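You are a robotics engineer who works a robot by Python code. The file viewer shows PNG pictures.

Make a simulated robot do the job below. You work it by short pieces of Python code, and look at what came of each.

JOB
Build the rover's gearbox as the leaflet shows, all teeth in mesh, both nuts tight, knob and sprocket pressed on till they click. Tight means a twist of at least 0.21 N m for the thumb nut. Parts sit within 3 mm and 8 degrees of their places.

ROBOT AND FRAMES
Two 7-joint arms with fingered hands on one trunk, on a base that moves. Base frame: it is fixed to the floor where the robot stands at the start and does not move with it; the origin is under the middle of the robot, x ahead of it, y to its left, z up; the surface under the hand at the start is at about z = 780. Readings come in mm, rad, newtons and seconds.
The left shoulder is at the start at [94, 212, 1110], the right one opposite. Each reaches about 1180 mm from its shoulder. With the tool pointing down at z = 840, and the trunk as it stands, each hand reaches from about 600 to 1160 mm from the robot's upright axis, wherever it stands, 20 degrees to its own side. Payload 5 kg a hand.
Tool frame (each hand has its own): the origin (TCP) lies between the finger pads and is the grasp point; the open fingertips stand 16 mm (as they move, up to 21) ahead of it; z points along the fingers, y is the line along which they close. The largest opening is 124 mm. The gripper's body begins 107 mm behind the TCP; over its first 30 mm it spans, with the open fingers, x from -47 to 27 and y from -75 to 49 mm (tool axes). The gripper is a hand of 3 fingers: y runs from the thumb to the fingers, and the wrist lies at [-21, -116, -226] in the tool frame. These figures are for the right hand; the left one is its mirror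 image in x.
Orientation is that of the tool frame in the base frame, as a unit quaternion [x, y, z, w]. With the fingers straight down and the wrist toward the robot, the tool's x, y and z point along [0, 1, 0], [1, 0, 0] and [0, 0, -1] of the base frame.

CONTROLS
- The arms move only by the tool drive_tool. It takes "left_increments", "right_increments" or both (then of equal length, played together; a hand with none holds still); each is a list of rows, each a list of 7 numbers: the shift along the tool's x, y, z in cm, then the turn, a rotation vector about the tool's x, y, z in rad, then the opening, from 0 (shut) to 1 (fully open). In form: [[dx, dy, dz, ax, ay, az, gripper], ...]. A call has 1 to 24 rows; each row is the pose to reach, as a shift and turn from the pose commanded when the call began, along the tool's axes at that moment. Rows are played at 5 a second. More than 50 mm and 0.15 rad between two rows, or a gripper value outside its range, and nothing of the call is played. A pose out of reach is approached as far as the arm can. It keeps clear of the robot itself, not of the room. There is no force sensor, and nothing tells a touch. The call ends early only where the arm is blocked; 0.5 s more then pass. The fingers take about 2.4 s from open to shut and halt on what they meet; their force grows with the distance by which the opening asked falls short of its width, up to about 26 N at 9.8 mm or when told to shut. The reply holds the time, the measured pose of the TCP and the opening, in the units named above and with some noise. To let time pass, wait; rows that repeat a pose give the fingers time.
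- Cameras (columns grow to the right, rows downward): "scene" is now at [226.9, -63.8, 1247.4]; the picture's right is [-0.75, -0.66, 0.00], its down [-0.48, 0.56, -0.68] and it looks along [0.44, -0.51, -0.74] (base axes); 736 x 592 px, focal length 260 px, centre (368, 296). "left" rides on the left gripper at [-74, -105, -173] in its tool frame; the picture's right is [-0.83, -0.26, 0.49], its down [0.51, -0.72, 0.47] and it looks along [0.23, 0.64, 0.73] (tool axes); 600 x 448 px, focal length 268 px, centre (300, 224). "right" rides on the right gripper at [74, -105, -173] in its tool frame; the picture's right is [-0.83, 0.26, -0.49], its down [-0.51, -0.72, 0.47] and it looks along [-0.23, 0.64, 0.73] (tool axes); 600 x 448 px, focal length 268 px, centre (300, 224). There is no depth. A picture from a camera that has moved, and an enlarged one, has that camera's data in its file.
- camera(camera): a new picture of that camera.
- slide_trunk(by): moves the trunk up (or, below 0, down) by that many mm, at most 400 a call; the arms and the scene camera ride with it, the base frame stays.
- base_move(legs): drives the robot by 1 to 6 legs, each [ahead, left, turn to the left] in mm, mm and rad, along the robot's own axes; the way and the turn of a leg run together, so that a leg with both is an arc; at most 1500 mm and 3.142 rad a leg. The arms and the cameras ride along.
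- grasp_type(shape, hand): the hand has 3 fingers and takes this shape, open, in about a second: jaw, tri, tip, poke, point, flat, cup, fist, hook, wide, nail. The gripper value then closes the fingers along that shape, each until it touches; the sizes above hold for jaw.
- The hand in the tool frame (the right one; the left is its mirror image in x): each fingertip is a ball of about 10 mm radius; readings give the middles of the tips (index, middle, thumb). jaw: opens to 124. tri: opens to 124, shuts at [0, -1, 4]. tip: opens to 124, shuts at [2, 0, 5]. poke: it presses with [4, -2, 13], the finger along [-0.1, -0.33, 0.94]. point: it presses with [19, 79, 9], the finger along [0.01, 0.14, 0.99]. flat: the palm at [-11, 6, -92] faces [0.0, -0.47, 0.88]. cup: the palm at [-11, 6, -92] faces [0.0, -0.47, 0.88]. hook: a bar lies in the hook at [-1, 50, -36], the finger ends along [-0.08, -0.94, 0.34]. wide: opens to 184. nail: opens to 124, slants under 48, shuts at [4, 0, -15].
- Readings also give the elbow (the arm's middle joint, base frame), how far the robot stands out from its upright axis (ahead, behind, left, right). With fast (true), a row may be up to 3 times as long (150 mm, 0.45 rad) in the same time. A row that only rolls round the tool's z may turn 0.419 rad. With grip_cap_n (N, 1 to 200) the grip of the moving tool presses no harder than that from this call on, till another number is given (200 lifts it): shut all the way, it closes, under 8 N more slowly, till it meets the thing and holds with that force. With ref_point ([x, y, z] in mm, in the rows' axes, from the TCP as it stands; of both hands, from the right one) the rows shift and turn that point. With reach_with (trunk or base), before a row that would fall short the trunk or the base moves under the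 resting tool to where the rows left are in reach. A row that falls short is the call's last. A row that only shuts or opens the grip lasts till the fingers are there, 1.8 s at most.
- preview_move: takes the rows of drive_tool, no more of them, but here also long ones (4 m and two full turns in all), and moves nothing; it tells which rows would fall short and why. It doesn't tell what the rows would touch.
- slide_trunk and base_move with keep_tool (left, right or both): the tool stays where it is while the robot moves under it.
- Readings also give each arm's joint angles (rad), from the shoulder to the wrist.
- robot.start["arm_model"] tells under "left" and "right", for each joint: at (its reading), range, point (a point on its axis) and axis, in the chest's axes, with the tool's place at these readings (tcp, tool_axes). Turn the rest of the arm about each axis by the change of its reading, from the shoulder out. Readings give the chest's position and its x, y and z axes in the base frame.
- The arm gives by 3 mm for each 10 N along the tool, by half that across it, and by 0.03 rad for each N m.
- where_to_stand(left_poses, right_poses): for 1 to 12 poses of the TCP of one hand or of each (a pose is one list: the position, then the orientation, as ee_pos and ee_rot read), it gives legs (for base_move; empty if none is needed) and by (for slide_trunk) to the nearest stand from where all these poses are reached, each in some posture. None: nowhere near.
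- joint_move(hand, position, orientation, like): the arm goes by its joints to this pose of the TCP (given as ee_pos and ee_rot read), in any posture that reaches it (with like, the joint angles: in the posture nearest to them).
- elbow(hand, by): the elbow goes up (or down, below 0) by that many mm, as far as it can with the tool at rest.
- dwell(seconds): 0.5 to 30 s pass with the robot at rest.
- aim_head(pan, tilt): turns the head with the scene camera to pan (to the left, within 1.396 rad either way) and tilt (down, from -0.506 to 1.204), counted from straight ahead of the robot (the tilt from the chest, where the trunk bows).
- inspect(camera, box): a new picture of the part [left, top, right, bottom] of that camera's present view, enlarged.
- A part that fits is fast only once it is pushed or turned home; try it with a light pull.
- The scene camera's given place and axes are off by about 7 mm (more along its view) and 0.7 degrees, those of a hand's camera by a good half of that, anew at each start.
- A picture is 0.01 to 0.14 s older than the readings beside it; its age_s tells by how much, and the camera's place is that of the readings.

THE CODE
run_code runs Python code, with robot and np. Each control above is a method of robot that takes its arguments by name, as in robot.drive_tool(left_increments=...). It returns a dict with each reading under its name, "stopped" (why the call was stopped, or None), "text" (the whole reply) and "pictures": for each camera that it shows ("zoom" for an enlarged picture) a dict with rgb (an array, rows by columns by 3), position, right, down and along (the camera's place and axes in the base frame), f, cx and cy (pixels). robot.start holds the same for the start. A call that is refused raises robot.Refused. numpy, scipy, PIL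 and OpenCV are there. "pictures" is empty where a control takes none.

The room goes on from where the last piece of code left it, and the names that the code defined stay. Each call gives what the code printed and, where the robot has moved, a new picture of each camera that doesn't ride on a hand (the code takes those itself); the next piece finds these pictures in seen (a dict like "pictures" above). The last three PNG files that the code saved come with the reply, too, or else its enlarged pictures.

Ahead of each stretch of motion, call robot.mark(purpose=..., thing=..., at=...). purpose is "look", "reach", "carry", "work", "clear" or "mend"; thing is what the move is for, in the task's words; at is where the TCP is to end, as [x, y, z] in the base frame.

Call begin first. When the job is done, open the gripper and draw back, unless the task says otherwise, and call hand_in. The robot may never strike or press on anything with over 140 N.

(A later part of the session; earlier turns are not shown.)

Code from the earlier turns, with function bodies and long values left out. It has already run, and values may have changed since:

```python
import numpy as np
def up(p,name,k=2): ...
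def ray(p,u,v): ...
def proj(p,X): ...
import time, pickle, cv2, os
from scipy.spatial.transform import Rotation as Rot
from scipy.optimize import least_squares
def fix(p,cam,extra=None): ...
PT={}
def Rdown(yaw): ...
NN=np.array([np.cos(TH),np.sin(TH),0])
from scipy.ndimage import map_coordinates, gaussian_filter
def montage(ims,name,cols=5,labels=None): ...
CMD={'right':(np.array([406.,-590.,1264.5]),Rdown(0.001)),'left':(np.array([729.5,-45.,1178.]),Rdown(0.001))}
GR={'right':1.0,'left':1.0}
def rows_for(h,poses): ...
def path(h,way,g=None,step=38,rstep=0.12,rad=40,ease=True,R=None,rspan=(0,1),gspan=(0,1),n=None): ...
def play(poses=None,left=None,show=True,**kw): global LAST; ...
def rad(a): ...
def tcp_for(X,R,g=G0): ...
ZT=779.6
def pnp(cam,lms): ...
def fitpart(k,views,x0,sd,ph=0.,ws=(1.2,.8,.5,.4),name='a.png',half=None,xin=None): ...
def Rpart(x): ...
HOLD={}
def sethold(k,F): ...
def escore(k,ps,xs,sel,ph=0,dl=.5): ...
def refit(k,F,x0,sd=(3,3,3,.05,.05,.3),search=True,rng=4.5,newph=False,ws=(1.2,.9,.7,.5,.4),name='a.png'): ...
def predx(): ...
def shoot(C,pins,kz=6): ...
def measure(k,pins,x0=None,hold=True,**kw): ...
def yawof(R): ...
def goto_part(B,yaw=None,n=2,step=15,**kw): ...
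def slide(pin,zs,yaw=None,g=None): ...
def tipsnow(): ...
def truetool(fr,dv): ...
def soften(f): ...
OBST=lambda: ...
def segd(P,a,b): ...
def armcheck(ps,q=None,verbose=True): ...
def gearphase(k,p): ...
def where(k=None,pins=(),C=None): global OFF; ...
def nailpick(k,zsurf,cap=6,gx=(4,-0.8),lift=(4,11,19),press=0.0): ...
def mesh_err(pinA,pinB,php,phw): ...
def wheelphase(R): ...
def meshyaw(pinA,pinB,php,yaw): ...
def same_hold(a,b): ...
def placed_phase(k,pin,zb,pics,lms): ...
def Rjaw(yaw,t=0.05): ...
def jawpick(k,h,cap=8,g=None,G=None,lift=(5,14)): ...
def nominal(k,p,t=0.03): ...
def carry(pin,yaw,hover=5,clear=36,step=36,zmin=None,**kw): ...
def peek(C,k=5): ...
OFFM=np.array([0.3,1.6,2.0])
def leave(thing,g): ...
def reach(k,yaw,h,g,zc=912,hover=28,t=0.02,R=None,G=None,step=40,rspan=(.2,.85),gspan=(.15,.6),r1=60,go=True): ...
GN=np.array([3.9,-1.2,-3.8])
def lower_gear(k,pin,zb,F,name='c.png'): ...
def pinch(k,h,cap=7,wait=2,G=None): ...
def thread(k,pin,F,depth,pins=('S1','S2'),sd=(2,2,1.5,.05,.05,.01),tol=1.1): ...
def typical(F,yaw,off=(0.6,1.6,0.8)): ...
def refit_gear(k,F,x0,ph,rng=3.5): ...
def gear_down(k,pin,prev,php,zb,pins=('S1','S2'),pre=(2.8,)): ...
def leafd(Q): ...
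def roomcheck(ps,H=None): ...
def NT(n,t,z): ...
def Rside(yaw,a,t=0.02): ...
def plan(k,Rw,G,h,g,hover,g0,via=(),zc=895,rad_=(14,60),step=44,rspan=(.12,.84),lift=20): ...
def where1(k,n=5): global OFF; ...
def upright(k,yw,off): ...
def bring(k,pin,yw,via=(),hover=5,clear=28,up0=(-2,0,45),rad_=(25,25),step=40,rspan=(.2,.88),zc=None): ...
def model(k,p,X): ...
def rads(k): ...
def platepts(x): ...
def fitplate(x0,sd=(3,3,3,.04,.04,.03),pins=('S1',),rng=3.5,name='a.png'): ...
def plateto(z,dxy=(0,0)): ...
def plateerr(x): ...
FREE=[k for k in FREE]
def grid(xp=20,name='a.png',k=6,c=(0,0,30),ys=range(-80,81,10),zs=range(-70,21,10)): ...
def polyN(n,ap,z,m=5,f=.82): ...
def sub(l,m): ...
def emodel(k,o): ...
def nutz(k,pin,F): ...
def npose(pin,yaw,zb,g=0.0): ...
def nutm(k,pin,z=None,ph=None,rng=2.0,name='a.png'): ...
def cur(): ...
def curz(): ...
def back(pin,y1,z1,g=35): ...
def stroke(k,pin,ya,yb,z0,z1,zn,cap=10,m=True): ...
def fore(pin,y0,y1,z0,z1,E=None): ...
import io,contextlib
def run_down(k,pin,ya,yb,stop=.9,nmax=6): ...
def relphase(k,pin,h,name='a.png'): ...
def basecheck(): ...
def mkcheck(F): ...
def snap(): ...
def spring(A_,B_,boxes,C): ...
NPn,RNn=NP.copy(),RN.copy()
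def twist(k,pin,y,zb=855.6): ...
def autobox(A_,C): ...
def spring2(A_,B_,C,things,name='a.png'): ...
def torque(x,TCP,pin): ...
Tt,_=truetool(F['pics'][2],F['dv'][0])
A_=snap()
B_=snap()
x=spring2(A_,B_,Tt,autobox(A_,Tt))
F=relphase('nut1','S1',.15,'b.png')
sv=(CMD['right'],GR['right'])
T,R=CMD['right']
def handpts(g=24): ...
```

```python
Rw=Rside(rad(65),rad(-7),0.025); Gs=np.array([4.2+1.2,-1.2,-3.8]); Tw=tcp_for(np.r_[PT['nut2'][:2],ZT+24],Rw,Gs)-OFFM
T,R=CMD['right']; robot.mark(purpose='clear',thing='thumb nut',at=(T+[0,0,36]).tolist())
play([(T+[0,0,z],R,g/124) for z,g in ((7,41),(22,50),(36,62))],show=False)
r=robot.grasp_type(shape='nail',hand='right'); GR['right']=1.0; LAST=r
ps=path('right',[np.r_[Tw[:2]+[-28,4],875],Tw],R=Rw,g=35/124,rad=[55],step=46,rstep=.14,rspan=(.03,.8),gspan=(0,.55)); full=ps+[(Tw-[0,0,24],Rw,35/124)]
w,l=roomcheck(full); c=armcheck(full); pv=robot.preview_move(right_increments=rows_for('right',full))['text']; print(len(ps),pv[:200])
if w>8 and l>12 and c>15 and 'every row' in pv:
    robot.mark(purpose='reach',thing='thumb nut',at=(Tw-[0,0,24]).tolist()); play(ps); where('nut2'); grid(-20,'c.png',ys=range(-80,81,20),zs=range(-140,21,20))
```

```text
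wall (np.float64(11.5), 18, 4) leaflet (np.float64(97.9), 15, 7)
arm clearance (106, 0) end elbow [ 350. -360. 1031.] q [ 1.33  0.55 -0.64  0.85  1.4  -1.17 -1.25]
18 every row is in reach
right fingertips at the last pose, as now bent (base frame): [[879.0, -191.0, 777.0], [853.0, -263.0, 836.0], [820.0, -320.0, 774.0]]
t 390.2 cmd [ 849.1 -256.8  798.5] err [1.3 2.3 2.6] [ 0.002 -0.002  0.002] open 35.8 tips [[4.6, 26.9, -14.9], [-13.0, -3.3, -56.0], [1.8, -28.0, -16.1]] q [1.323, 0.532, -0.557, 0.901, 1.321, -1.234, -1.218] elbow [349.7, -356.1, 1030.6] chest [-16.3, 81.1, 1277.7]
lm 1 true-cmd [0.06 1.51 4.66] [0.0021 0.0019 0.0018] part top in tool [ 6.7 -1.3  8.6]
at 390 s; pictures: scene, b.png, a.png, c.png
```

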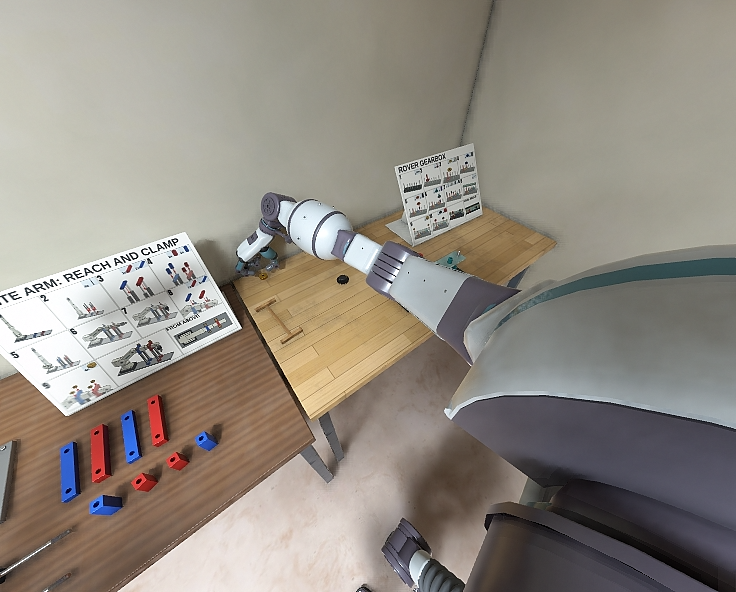

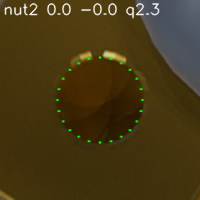

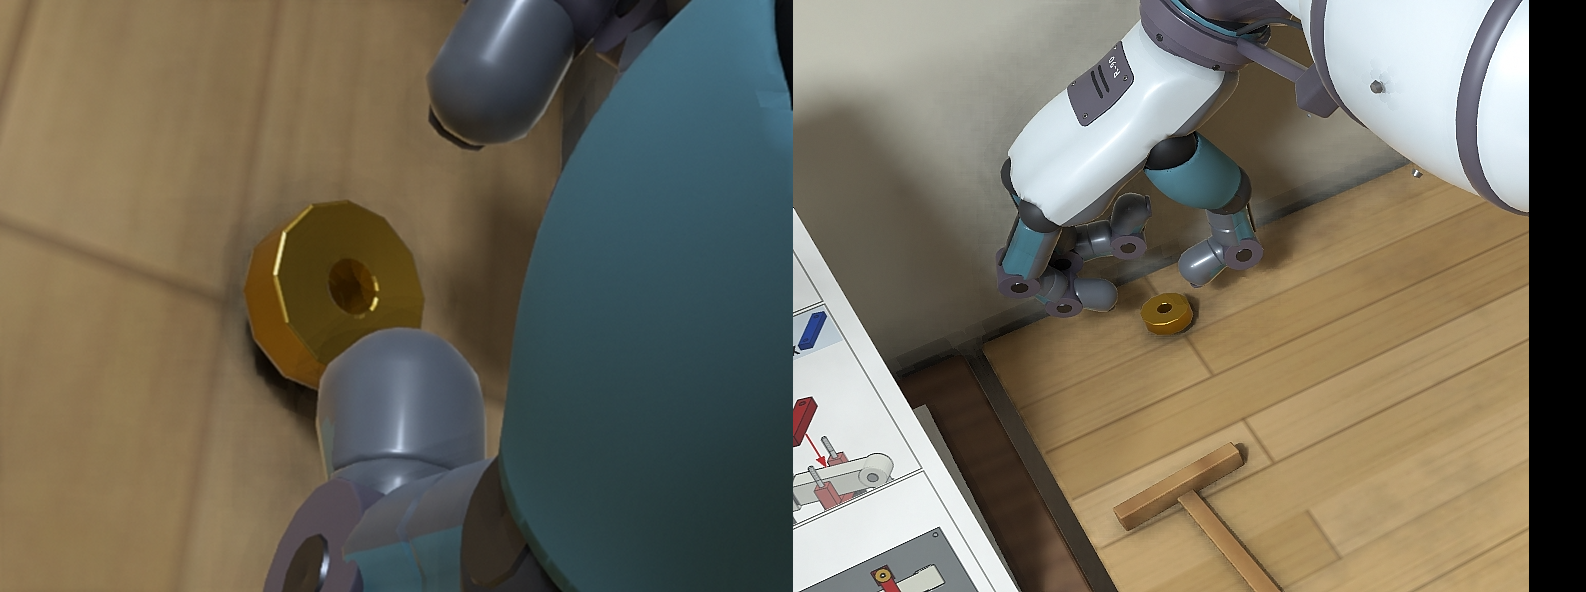

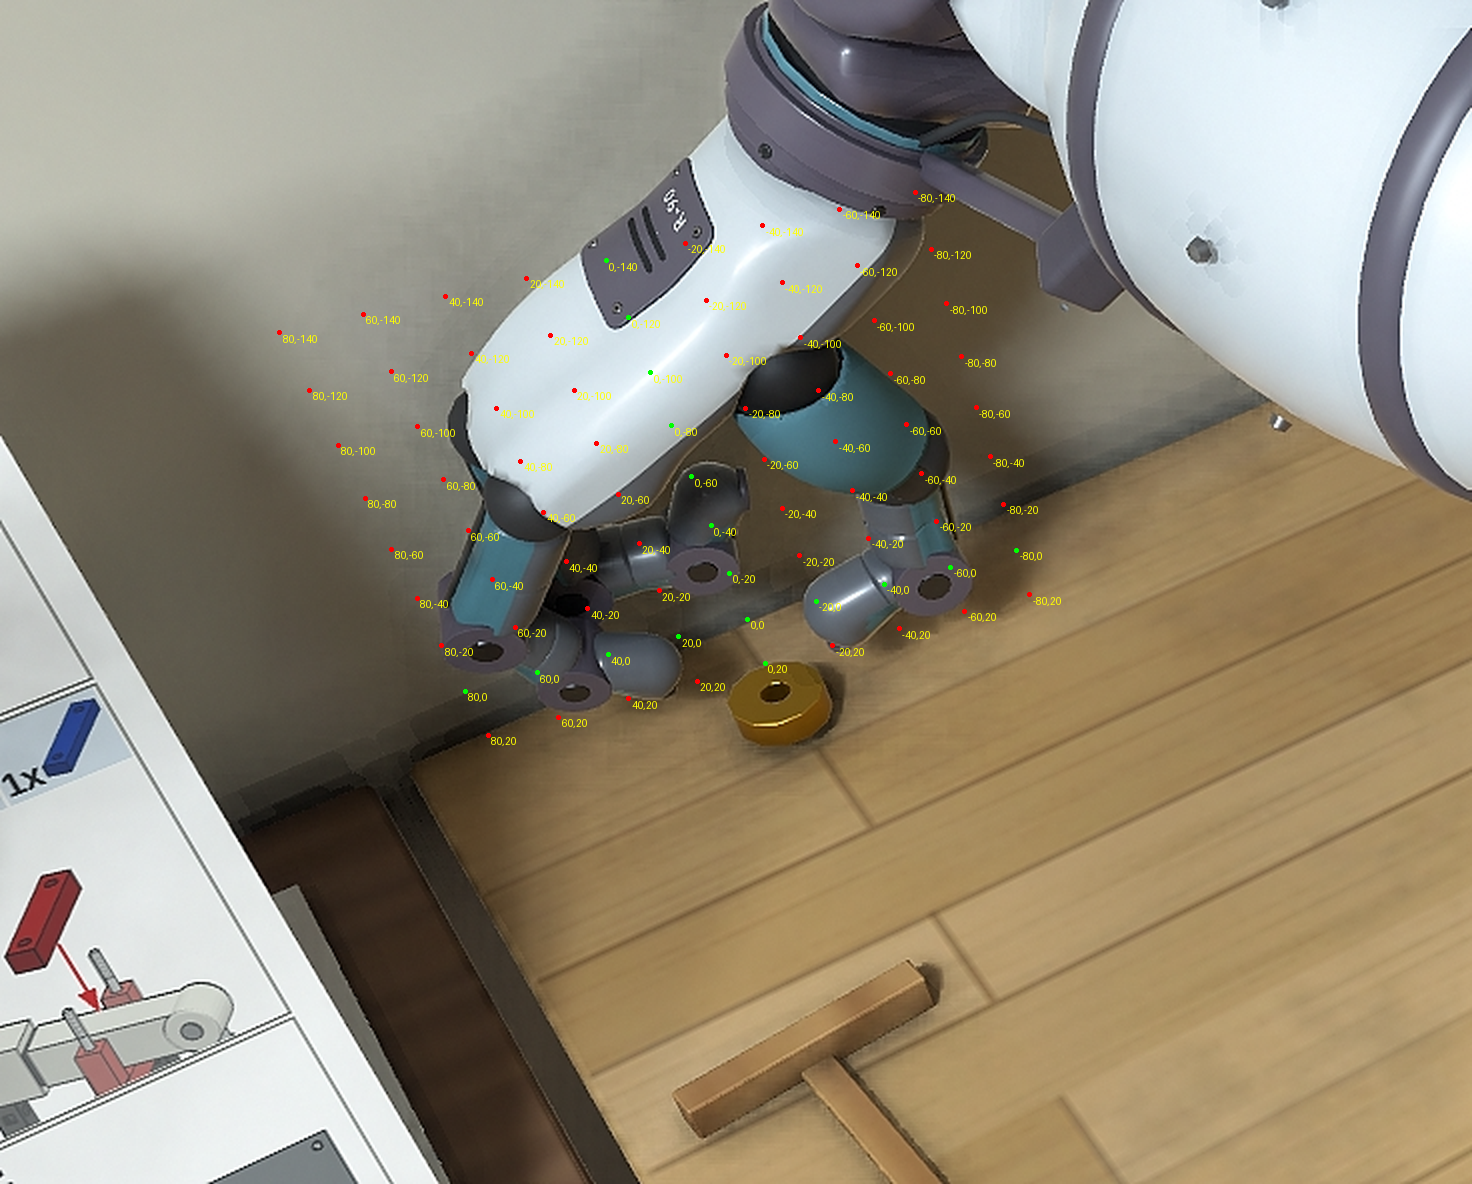

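```python
OFF=np.array([0.0,1.4,4.1]); Gs=np.array([5.6,-1.2,-3.8])
Tg,r=pinch('nut2',0.5,cap=8,G=Gs)
T,R=CMD['right']; robot.mark(purpose='carry',thing='thumb nut',at=(PT['S2']+[0,0,-10]).tolist())
play([(T+[0,0,z],R,0.0) for z in (4,12)])
FREE=[k for k in FREE if k!='nut2']
F=measure('nut2',[],x0=np.r_[PT['nut2'][:2],ZT+11.5,0,0,rad(13)],rng=2.5,sd=(2,2,2,.08,.08,.2))
```

```text
t 393.1 cmd [ 849.6 -256.7  772.9] err [0.9 2.2 4.7] [-0.    -0.001  0.001] open 20.9 tips [[5.0, 18.3, -15.2], [-12.9, -4.7, -66.9], [3.5, -21.3, -17.3]] q [1.311, 0.515, -0.553, 0.857, 1.319, -1.206, -1.257] elbow [351.1, -351.2, 1022.6] chest [-16.4, 80.9, 1277.6]
t 394.0 cmd [ 849.6 -256.7  784.9] err [-0.2  2.1  3.3] [-0.    -0.001  0.001] open 20.4 tips [[4.8, 19.6, -14.4], [-12.7, -2.0, -70.6], [3.5, -21.3, -17.3]] q [1.312, 0.524, -0.552, 0.881, 1.316, -1.218, -1.239] elbow [351.1, -352.2, 1024.3] chest [-16.6, 80.8, 1277.6]
lm 0 1 dv [0. 0. 0. 0. 0. 0.]
nut2 pos [ 842.19 -253.96  790.98] tilt deg [0.43 0.74] phase [15.5  0. ] sd [1.07 0.48 0.98] [0.47 0.33] n [91, 96]
in tool [ 7.09 -0.52 -6.97] axis [-0.137  0.024 -0.99 ]
at 394 s; pictures: scene, a.png
```

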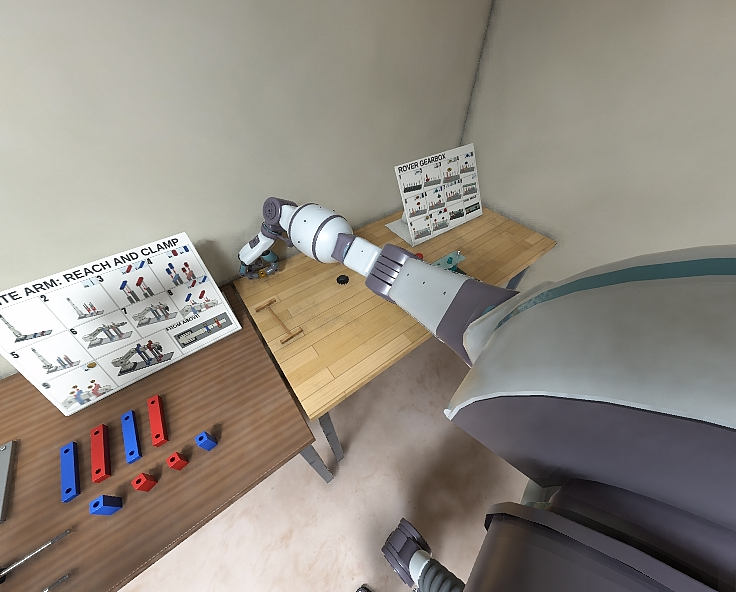

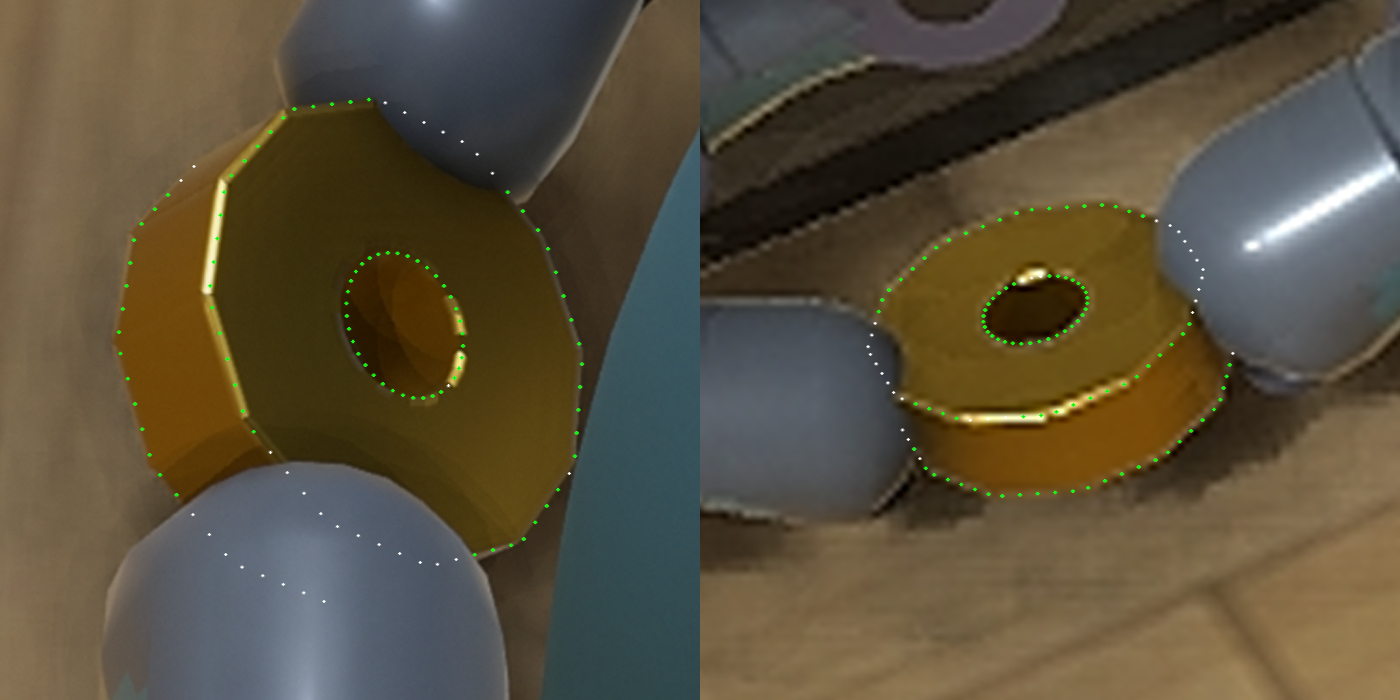

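```python
typical(F,rad(45),off=(.8,1.6,1.2)); print(HOLD['p'])
o=bring('nut2','S2',rad(45),up0=(-25,0,85),rad_=(55,22),clear=26,step=44)
if o is None:
    FREE=['red','teal','mk']
    F=measure('nut2',['S1','A2','A3','A4'],rng=3.5,sd=(3,3,2,.08,.08,.2)); nutz('nut2','S2',F)
```

```text
[ 6.76276481  0.8083861  -4.89822387]
rows 22
wall (np.float64(17.6), 0, 11) leaflet (np.float64(102.2), 2, 7)
arm clearance (77, 21) end elbow [-110. -559. 1083.] q [-0.22  1.04  0.86  1.43  1.77 -1.36 -1.4 ]
t 398.8 cmd [ 350.1 -726.4  875.9] err [ 2.2  1.9 -1.1] [ 0.    -0.005  0.006] open 20.1 tips [[4.8, 19.6, -14.4], [-12.7, -2.0, -70.6], [3.5, -21.3, -17.3]] q [-0.108, 0.995, 0.86, 1.435, 1.679, -1.44, -1.388] elbow [-97.1, -544.4, 1049.3] chest [-16.0, 80.8, 1277.1]
lm 7 4 dv [ 0.559 -0.108  0.683  0.001 -0.    -0.   ]
nut2 pos [ 346.56 -721.82  878.32] tilt deg [ 0.99 -0.1 ] phase [-3.7  0. ] sd [0.2  0.22 0.21] [0.37 0.37] n [83, 89]
in tool [ 5.31  0.81 -3.18] axis [-0.147  0.01  -0.989]
NUT off [ 1.21 -1.16  3.5 ] over plate 22.82 in true tool [ 6.22 -0.65 -3.32] true-cmd [1.72 0.42 0.03]
at 399 s; pictures: scene, b.png, a.png
```

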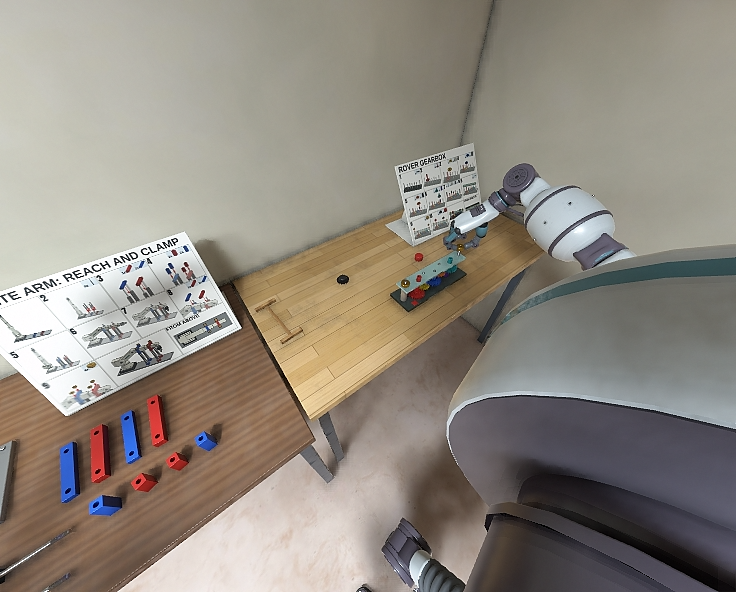

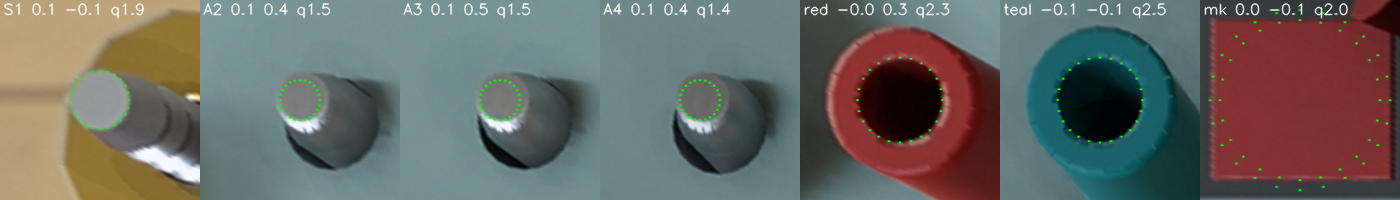

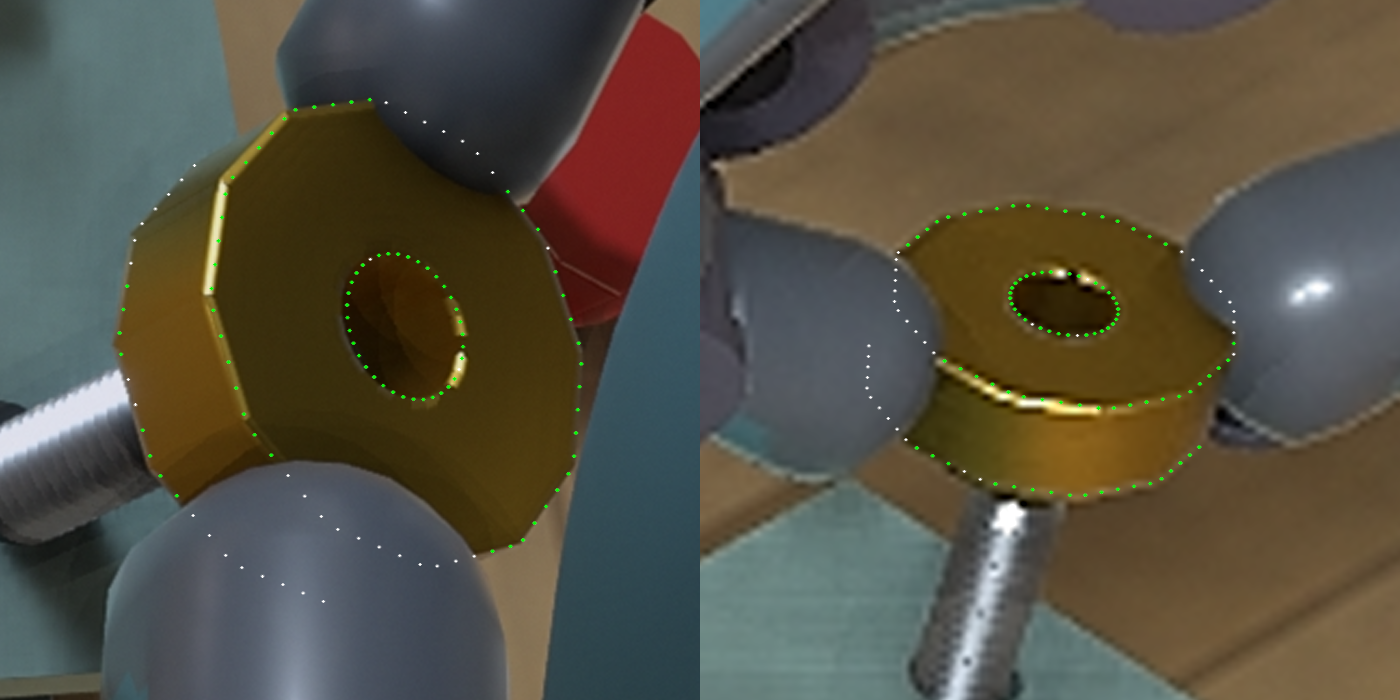

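```python
z0=PT['S2'][2]
play(slide('S2',z0+np.array([2.6,1.5,-1,-3.5,-7])))
F=measure('nut2',['S1'],rng=2.5,sd=(2,2,3,.08,.08,.2)); nutz('nut2','S2',F)
```

```text
t 400.1 cmd [ 348.9 -725.3  865.5] err [0.9 1.5 0.4] [-0.001 -0.003  0.004] open 20.1 tips [[4.8, 19.6, -14.4], [-12.7, -2.0, -70.6], [3.5, -21.3, -17.3]] q [-0.126, 0.988, 0.853, 1.449, 1.669, -1.412, -1.395] elbow [-106.1, -545.1, 1053.3] chest [-16.4, 80.9, 1277.0]
lm 4 4 dv [ 0.146 -0.339  0.415  0.001 -0.001 -0.001]
nut2 pos [ 344.38 -720.21  869.13] tilt deg [-1.64 -0.77] phase [-4.1  0. ] sd [0.21 0.21 0.22] [0.38 0.37] n [79, 90]
in tool [ 6.11  0.45 -4.62] axis [-0.118  0.021 -0.993]
NUT off [-0.97  0.45 -5.69] over plate 13.63 in true tool [ 5.81 -0.65 -3.16] true-cmd [0.43 1.15 1.45]
at 400 s; pictures: scene, b.png, a.png
```

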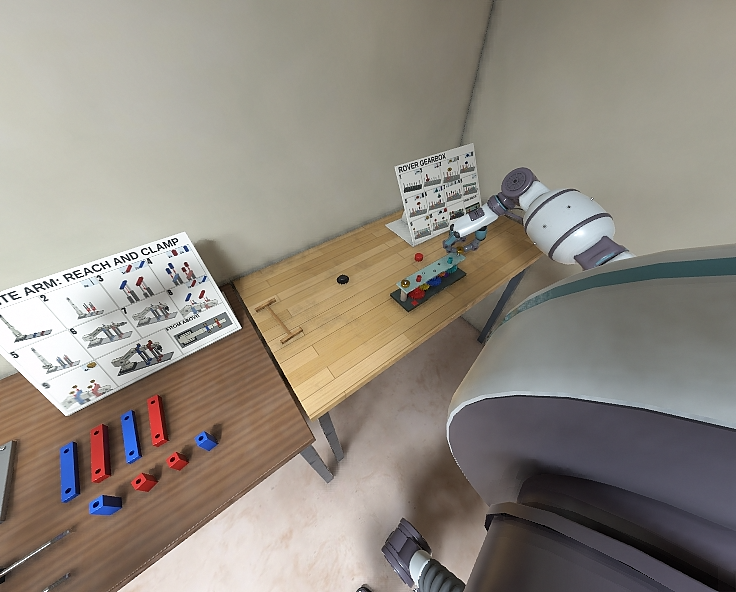

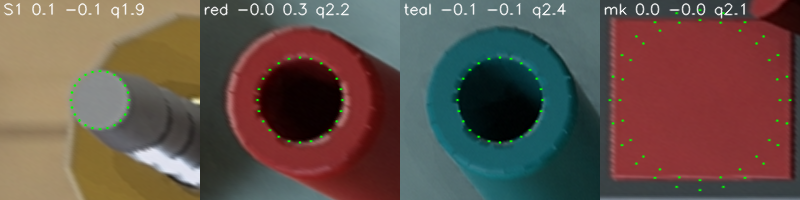

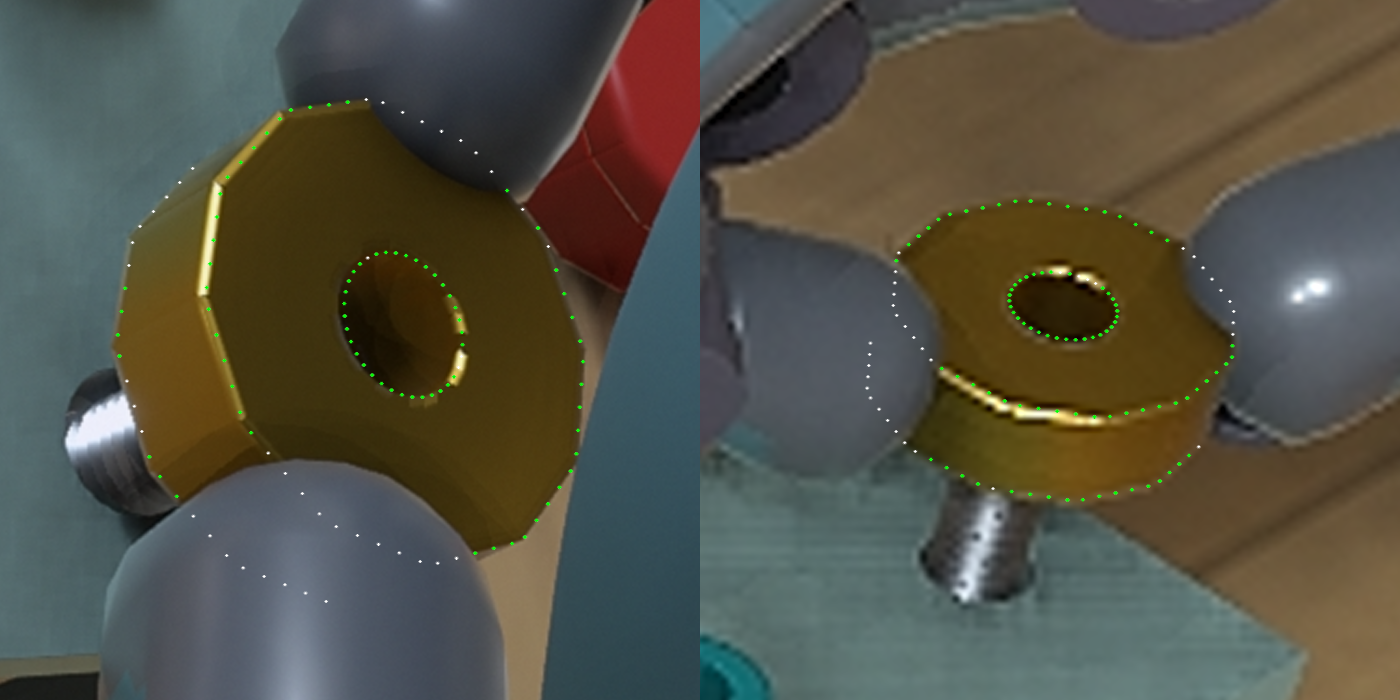

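```python
NP=np.array([5.9,-0.7,-3.2]); OW=np.array([.7,1.1,1.2]); T,R=CMD['right']; RN=Rdown(yawof(R)).T@R; print(cur(),curz())
robot.mark(purpose='work',thing='thumb nut',at=npose('S2',-60,858.4)[0].tolist())
ys=np.r_[cur()-np.cumsum([0,0,3,6]),np.linspace(cur()-9,-60,13)[1:]]; zs=np.r_[865,861.5,859.6,858.8,np.linspace(858.6,858.2,12)]
ps=[npose('S2',y,z) for y,z in zip(ys,zs)]; armcheck(ps); roomcheck(ps)
r=play(ps)
RNa,NPa=RN.copy(),NP.copy(); T,R=CMD['right']; ps=[(T,R,35/124)]; EB=np.cumsum([9,13.5,14.5,14.5,14.5,14.5,14.5,14,10])/119
for u in EB:
    RN=Rot.from_rotvec(Rot.from_matrix(RNn@RNa.T).as_rotvec()*u).as_matrix()@RNa; NP=NPa+(NPn-NPa)*u
    ps.append(npose('S2',-60+108*u,858.2+.8*u+np.sin(np.pi*u),35/124))
RN,NP=RNn.copy(),NPn.copy(); armcheck(ps)
r=play(ps)
def nutm(k,pin,z=None,ph=None,rng=2.0,name='a.png'):
    x=np.r_[PT[pin][:2],z,0,0,ph]
    S=shoot(x[:3]+[0,0,10],['S1','S2'],6); HOLD['ph']=0.
    zr,zs=S['pics'][:2]; lr,ls=S['lms']; pr,pc=fix(zr,'right',pnp('right',lr)[0]),fix(zs,'scene',pnp('scene',ls)[0])
    for p in (pr,pc): p['sm']=gaussian_filter(p['rgb'].astype(np.float32),(1.0,1.0,0))
    g=np.stack(np.meshgrid([-.6,0,.6],[-.6,0,.6],np.arange(-rng,rng+.1,.33),np.radians(np.arange(-15,15,2.5))),-1).reshape(-1,4)
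    xs=x+np.c_[g[:,:3],np.zeros((len(g),2)),g[:,3]]; xi=xs[escore(k,(pr,pc),xs,lambda P:P[:,2]>-1,dl=.35).argmax()]
    F=fitpart(k,[('right',zr,lr),('scene',zs,ls)],x,(.3,.3,3,.02,.02,.5),ws=(.8,.6,.4,.35),xin=xi,name=name); F['pics']=S['pics']; F['lms']=S['lms']
    sethold(k,F); nutz(k,pin,F); return F
F=nutm('nut2','S2',z=860.5,ph=0); NH=[F['x'][2]-855.5]; up(F['pics'][1],'c.png')
```

```text
45.13658410026356 868.9383463897105
arm clearance (55, 12) end elbow [-115. -483.  965.] q [-0.02  0.77  0.75  1.89  0.38 -1.48  0.68]
wall (np.float64(376.6), 11, 0) leaflet (np.float64(173.3), 11, 0)
t 403.7 cmd [ 339.6 -725.5  854.7] err [-0.5  0.4  2.1] [-0.002 -0.013  0.003] open 20.2 tips [[5.6, 18.9, -14.8], [-12.7, -2.0, -70.6], [3.5, -21.3, -17.3]] q [0.003, 0.749, 0.761, 1.904, 0.36, -1.489, 0.656] elbow [-108.9, -475.0, 955.9] chest [-15.4, 79.9, 1275.7]
arm clearance (55, 0) end elbow [ -74. -568. 1083.] q [-0.1   1.09  0.73  1.31  1.8  -1.47 -1.42]
t 407.0 cmd [ 349.5 -724.3  853.5] err [0.5 0.5 1.2] [ 0.001 -0.006 -0.002] open 36.2 tips [[3.1, 28.4, -15.3], [-13.3, -4.0, -57.6], [3.1, -29.1, -17.1]] q [-0.047, 1.066, 0.731, 1.304, 1.754, -1.515, -1.41] elbow [-67.2, -564.9, 1068.0] chest [-15.4, 80.1, 1275.7]
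lm 5 4 dv [-0.413 -1.213  2.102  0.001 -0.001 -0.   ]
nut2 pos [ 344.95 -720.23  860.54] tilt deg [1.12 0.98] phase [12.5 -0. ] sd [0.18 0.19 0.21] [0.29 0.31] n [98, 103]
in tool [ 6.1   0.09 -7.01] axis [-0.026  0.017 -1.   ]
NUT off [ -0.4    0.43 -14.29] over plate 5.04 in true tool [ 6.   -0.9  -4.99] true-cmd [0.58 0.78 2.05]
at 407 s; pictures: scene, b.png, a.png, c.png
```

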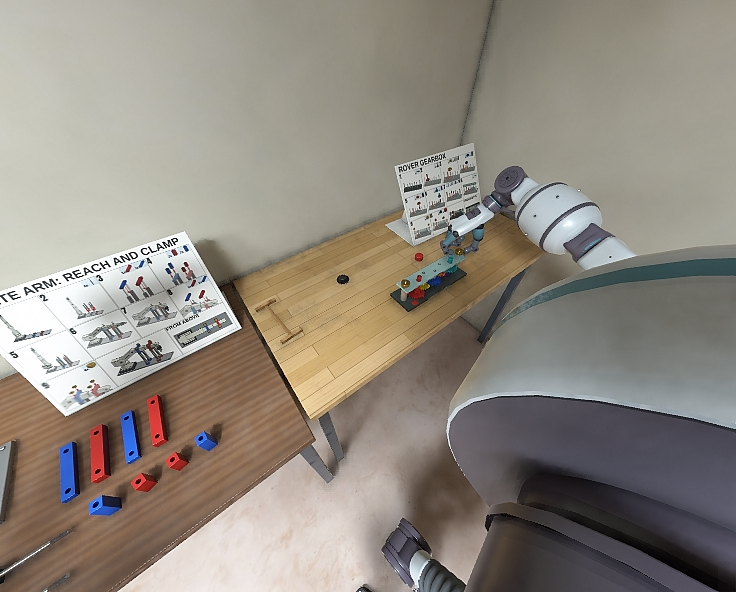

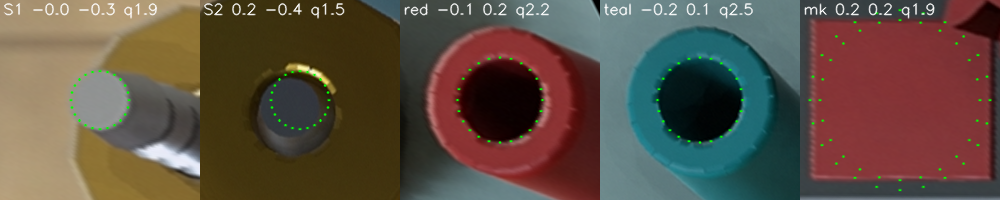

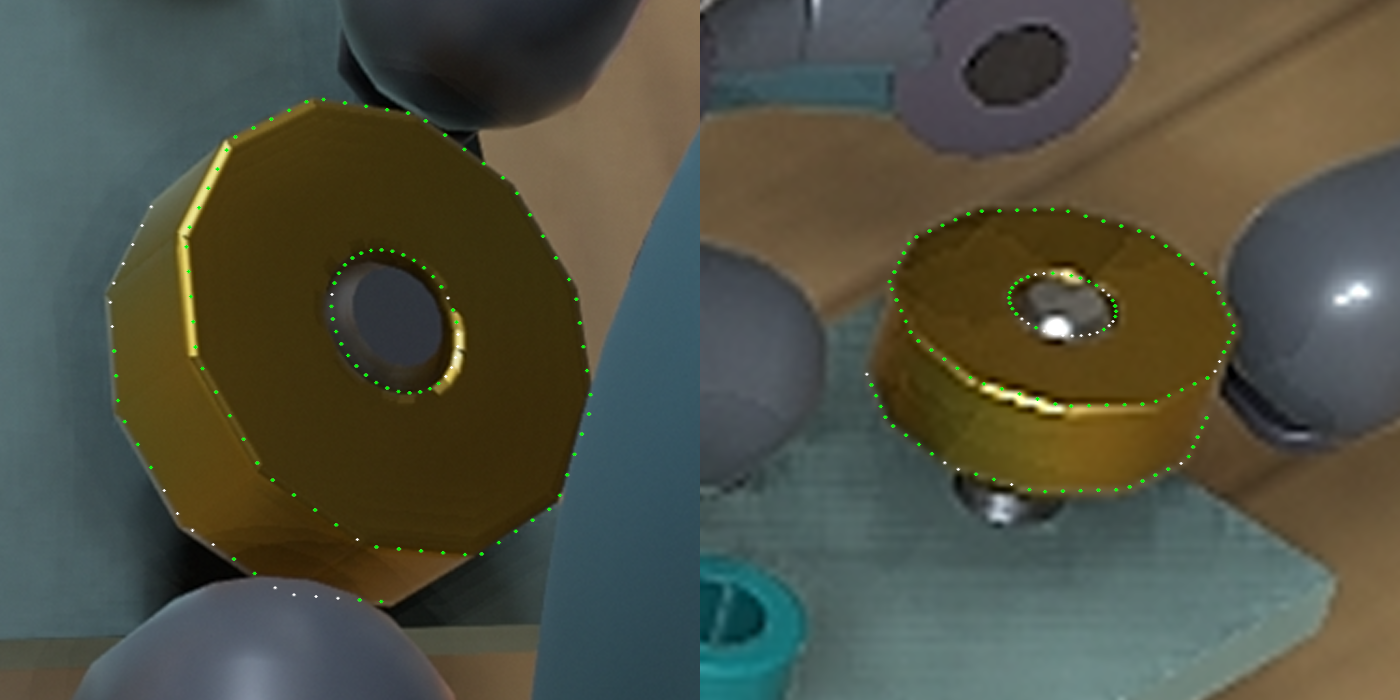

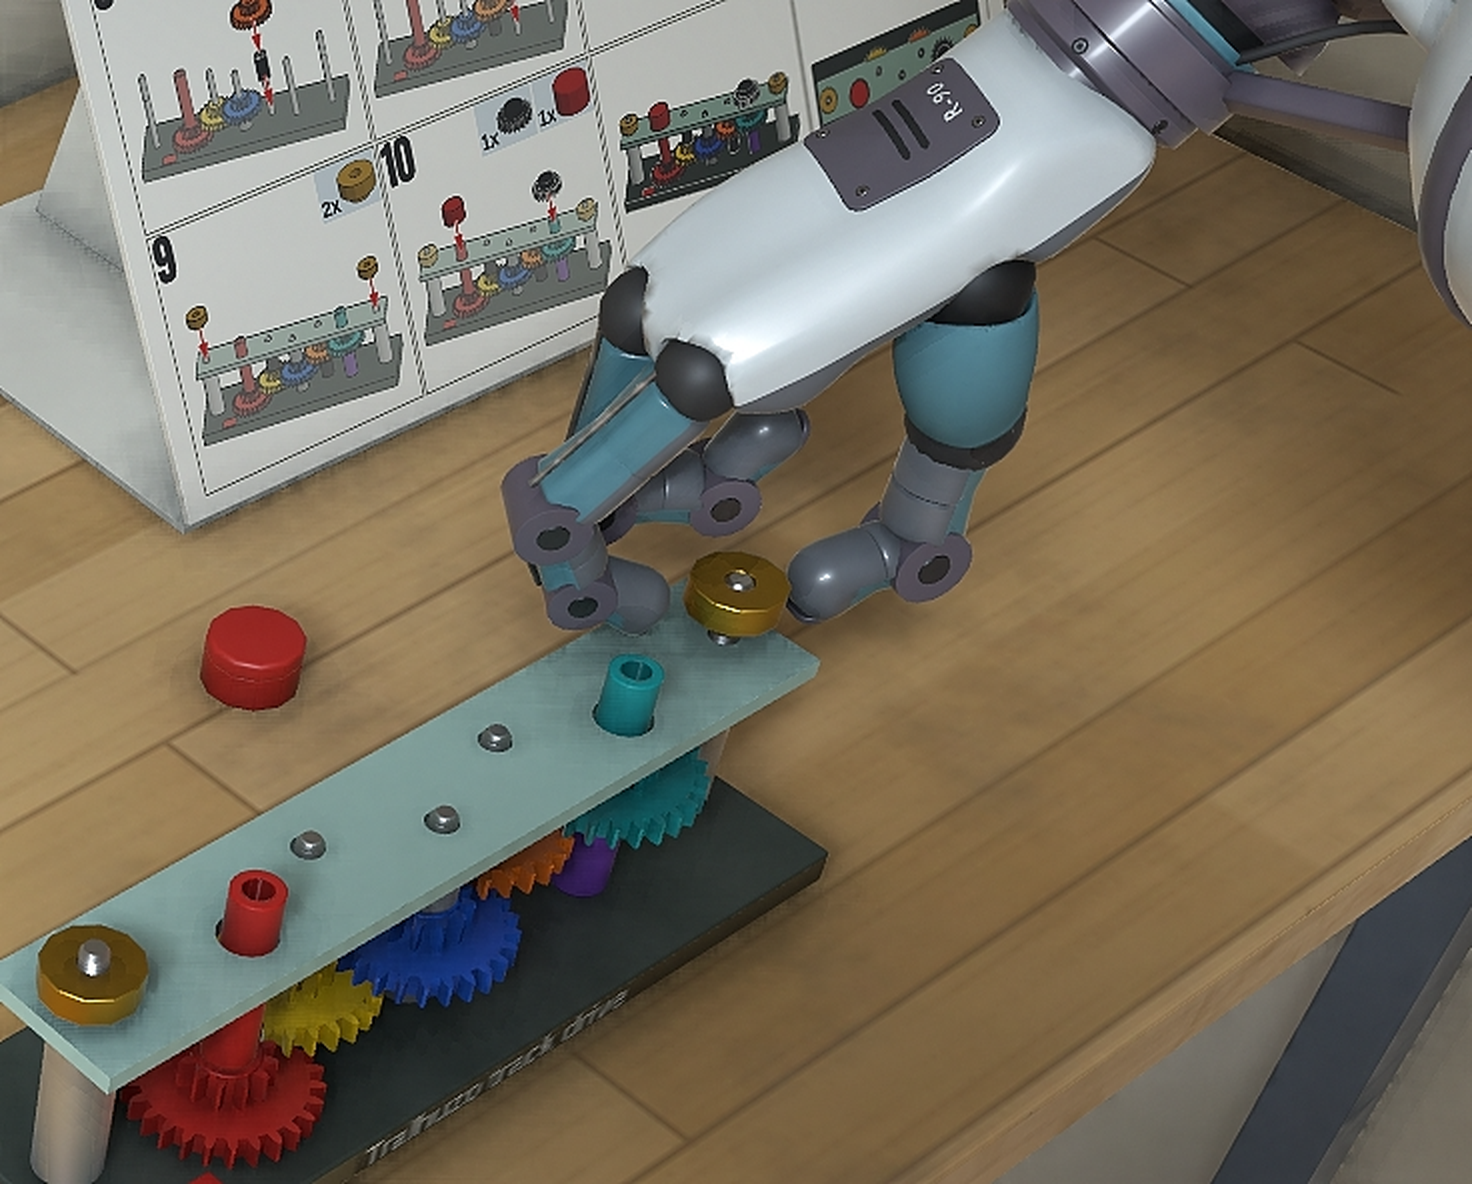

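```python
OW=np.array([.6,1.0,1.5])
with contextlib.redirect_stdout(io.StringIO()) as f:
    F=stroke('nut2','S2',48,-62,curz(),856.9,858.8)
    F=stroke('nut2','S2',48,-62,curz(),857.0,858.2)
print(np.round(NH,2))
if NH[-1]<4.6: F=run_down('nut2','S2',48,-62,nmax=4); print(LAST['right_elbow'],LAST['right_joint angles'])
```

```text
[5.04 4.76 4.32]
422.8 h 4.14 xy [-0.45  0.1 ] phase 7.2 lm [['S1', 'S2', 'red', 'teal', 'mk'], ['S1', 'red', 'teal', 'mk']] [0.9  1.09 1.11]
428.1 h 3.66 xy [-0.26  0.08] phase -7.9 lm [['S1', 'S2', 'red', 'teal', 'mk'], ['S1', 'red', 'teal', 'mk']] [-0.19  0.84  1.9 ]
433.7 h 3.38 xy [-0.44  0.15] phase 11.1 lm [['S1', 'S2', 'red', 'teal', 'mk'], ['S1', 'red', 'teal', 'mk']] [0.48 1.27 1.02]
439.0 h 3.04 xy [-0.42  0.12] phase -9.6 lm [['S1', 'S2', 'red', 'teal', 'mk'], ['S1', 'red', 'teal', 'mk']] [0.36 1.21 1.39]
[-73.0, -564.4, 1074.4] [-0.065, 1.072, 0.726, 1.306, 1.766, -1.497, -1.414]
at 439 s; pictures: scene, b.png, a.png
```

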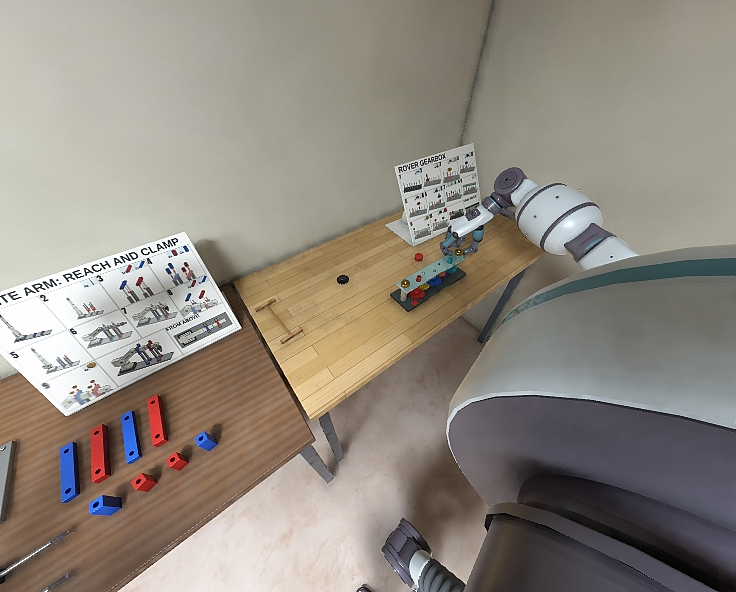

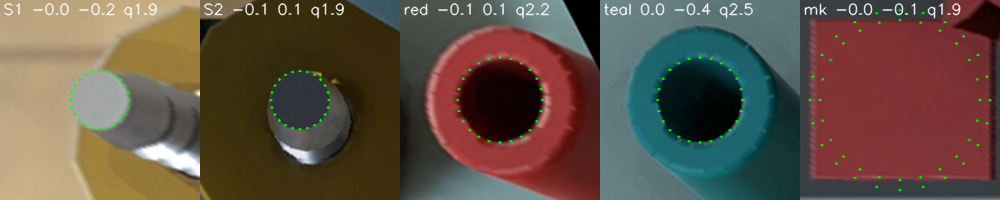

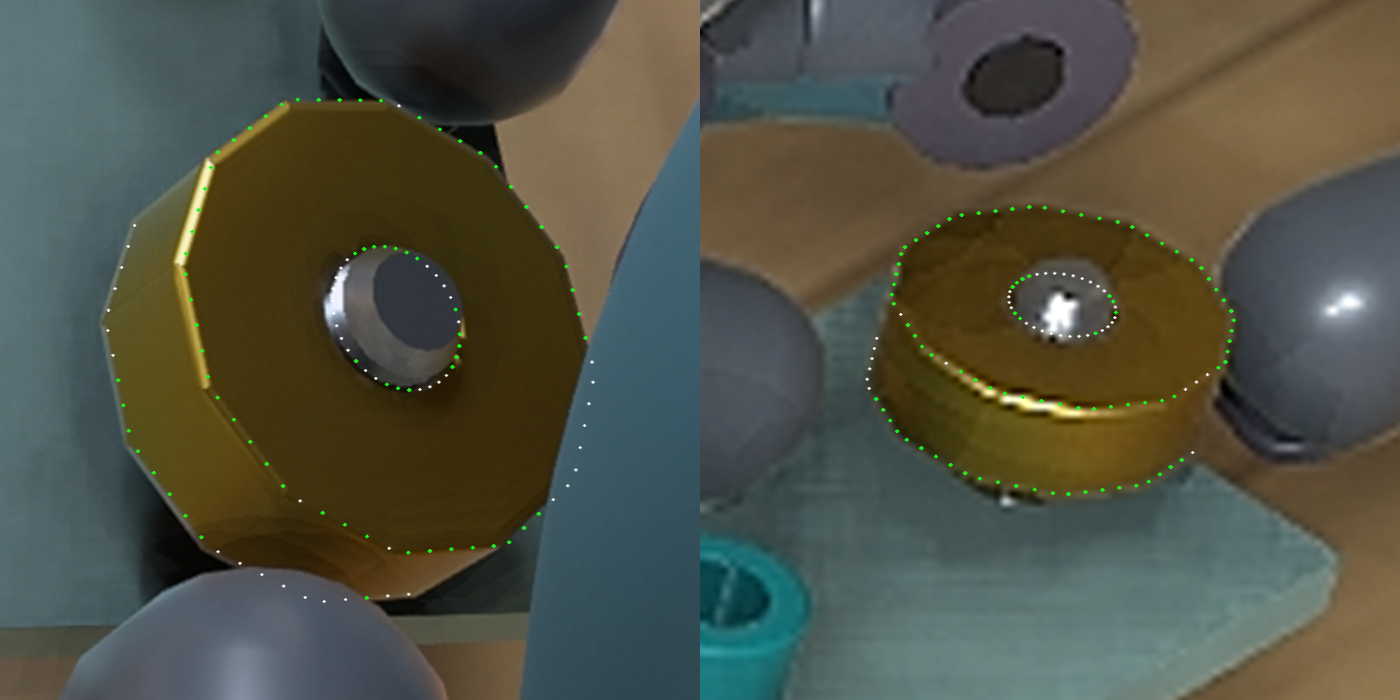

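```python
F=run_down('nut2','S2',48,-62,stop=.8,nmax=7); print(LAST['right_elbow'],LAST['right_joint angles'])
```

```text
444.6 h 2.66 xy [-0.17  0.16] phase 5.4 lm [['S1', 'S2', 'red', 'teal', 'mk'], ['S1', 'red', 'teal', 'mk']] [0.26 0.02 0.92]
449.6 h 2.03 xy [0.07 0.28] phase 4.5 lm [['S1', 'S2', 'red', 'teal', 'mk'], []] [-1.28 -2.13  0.07]
[-73.1, -559.9, 1081.1] [-0.086, 1.084, 0.721, 1.302, 1.787, -1.478, -1.419]
at 450 s; pictures: scene, b.png, a.png
```

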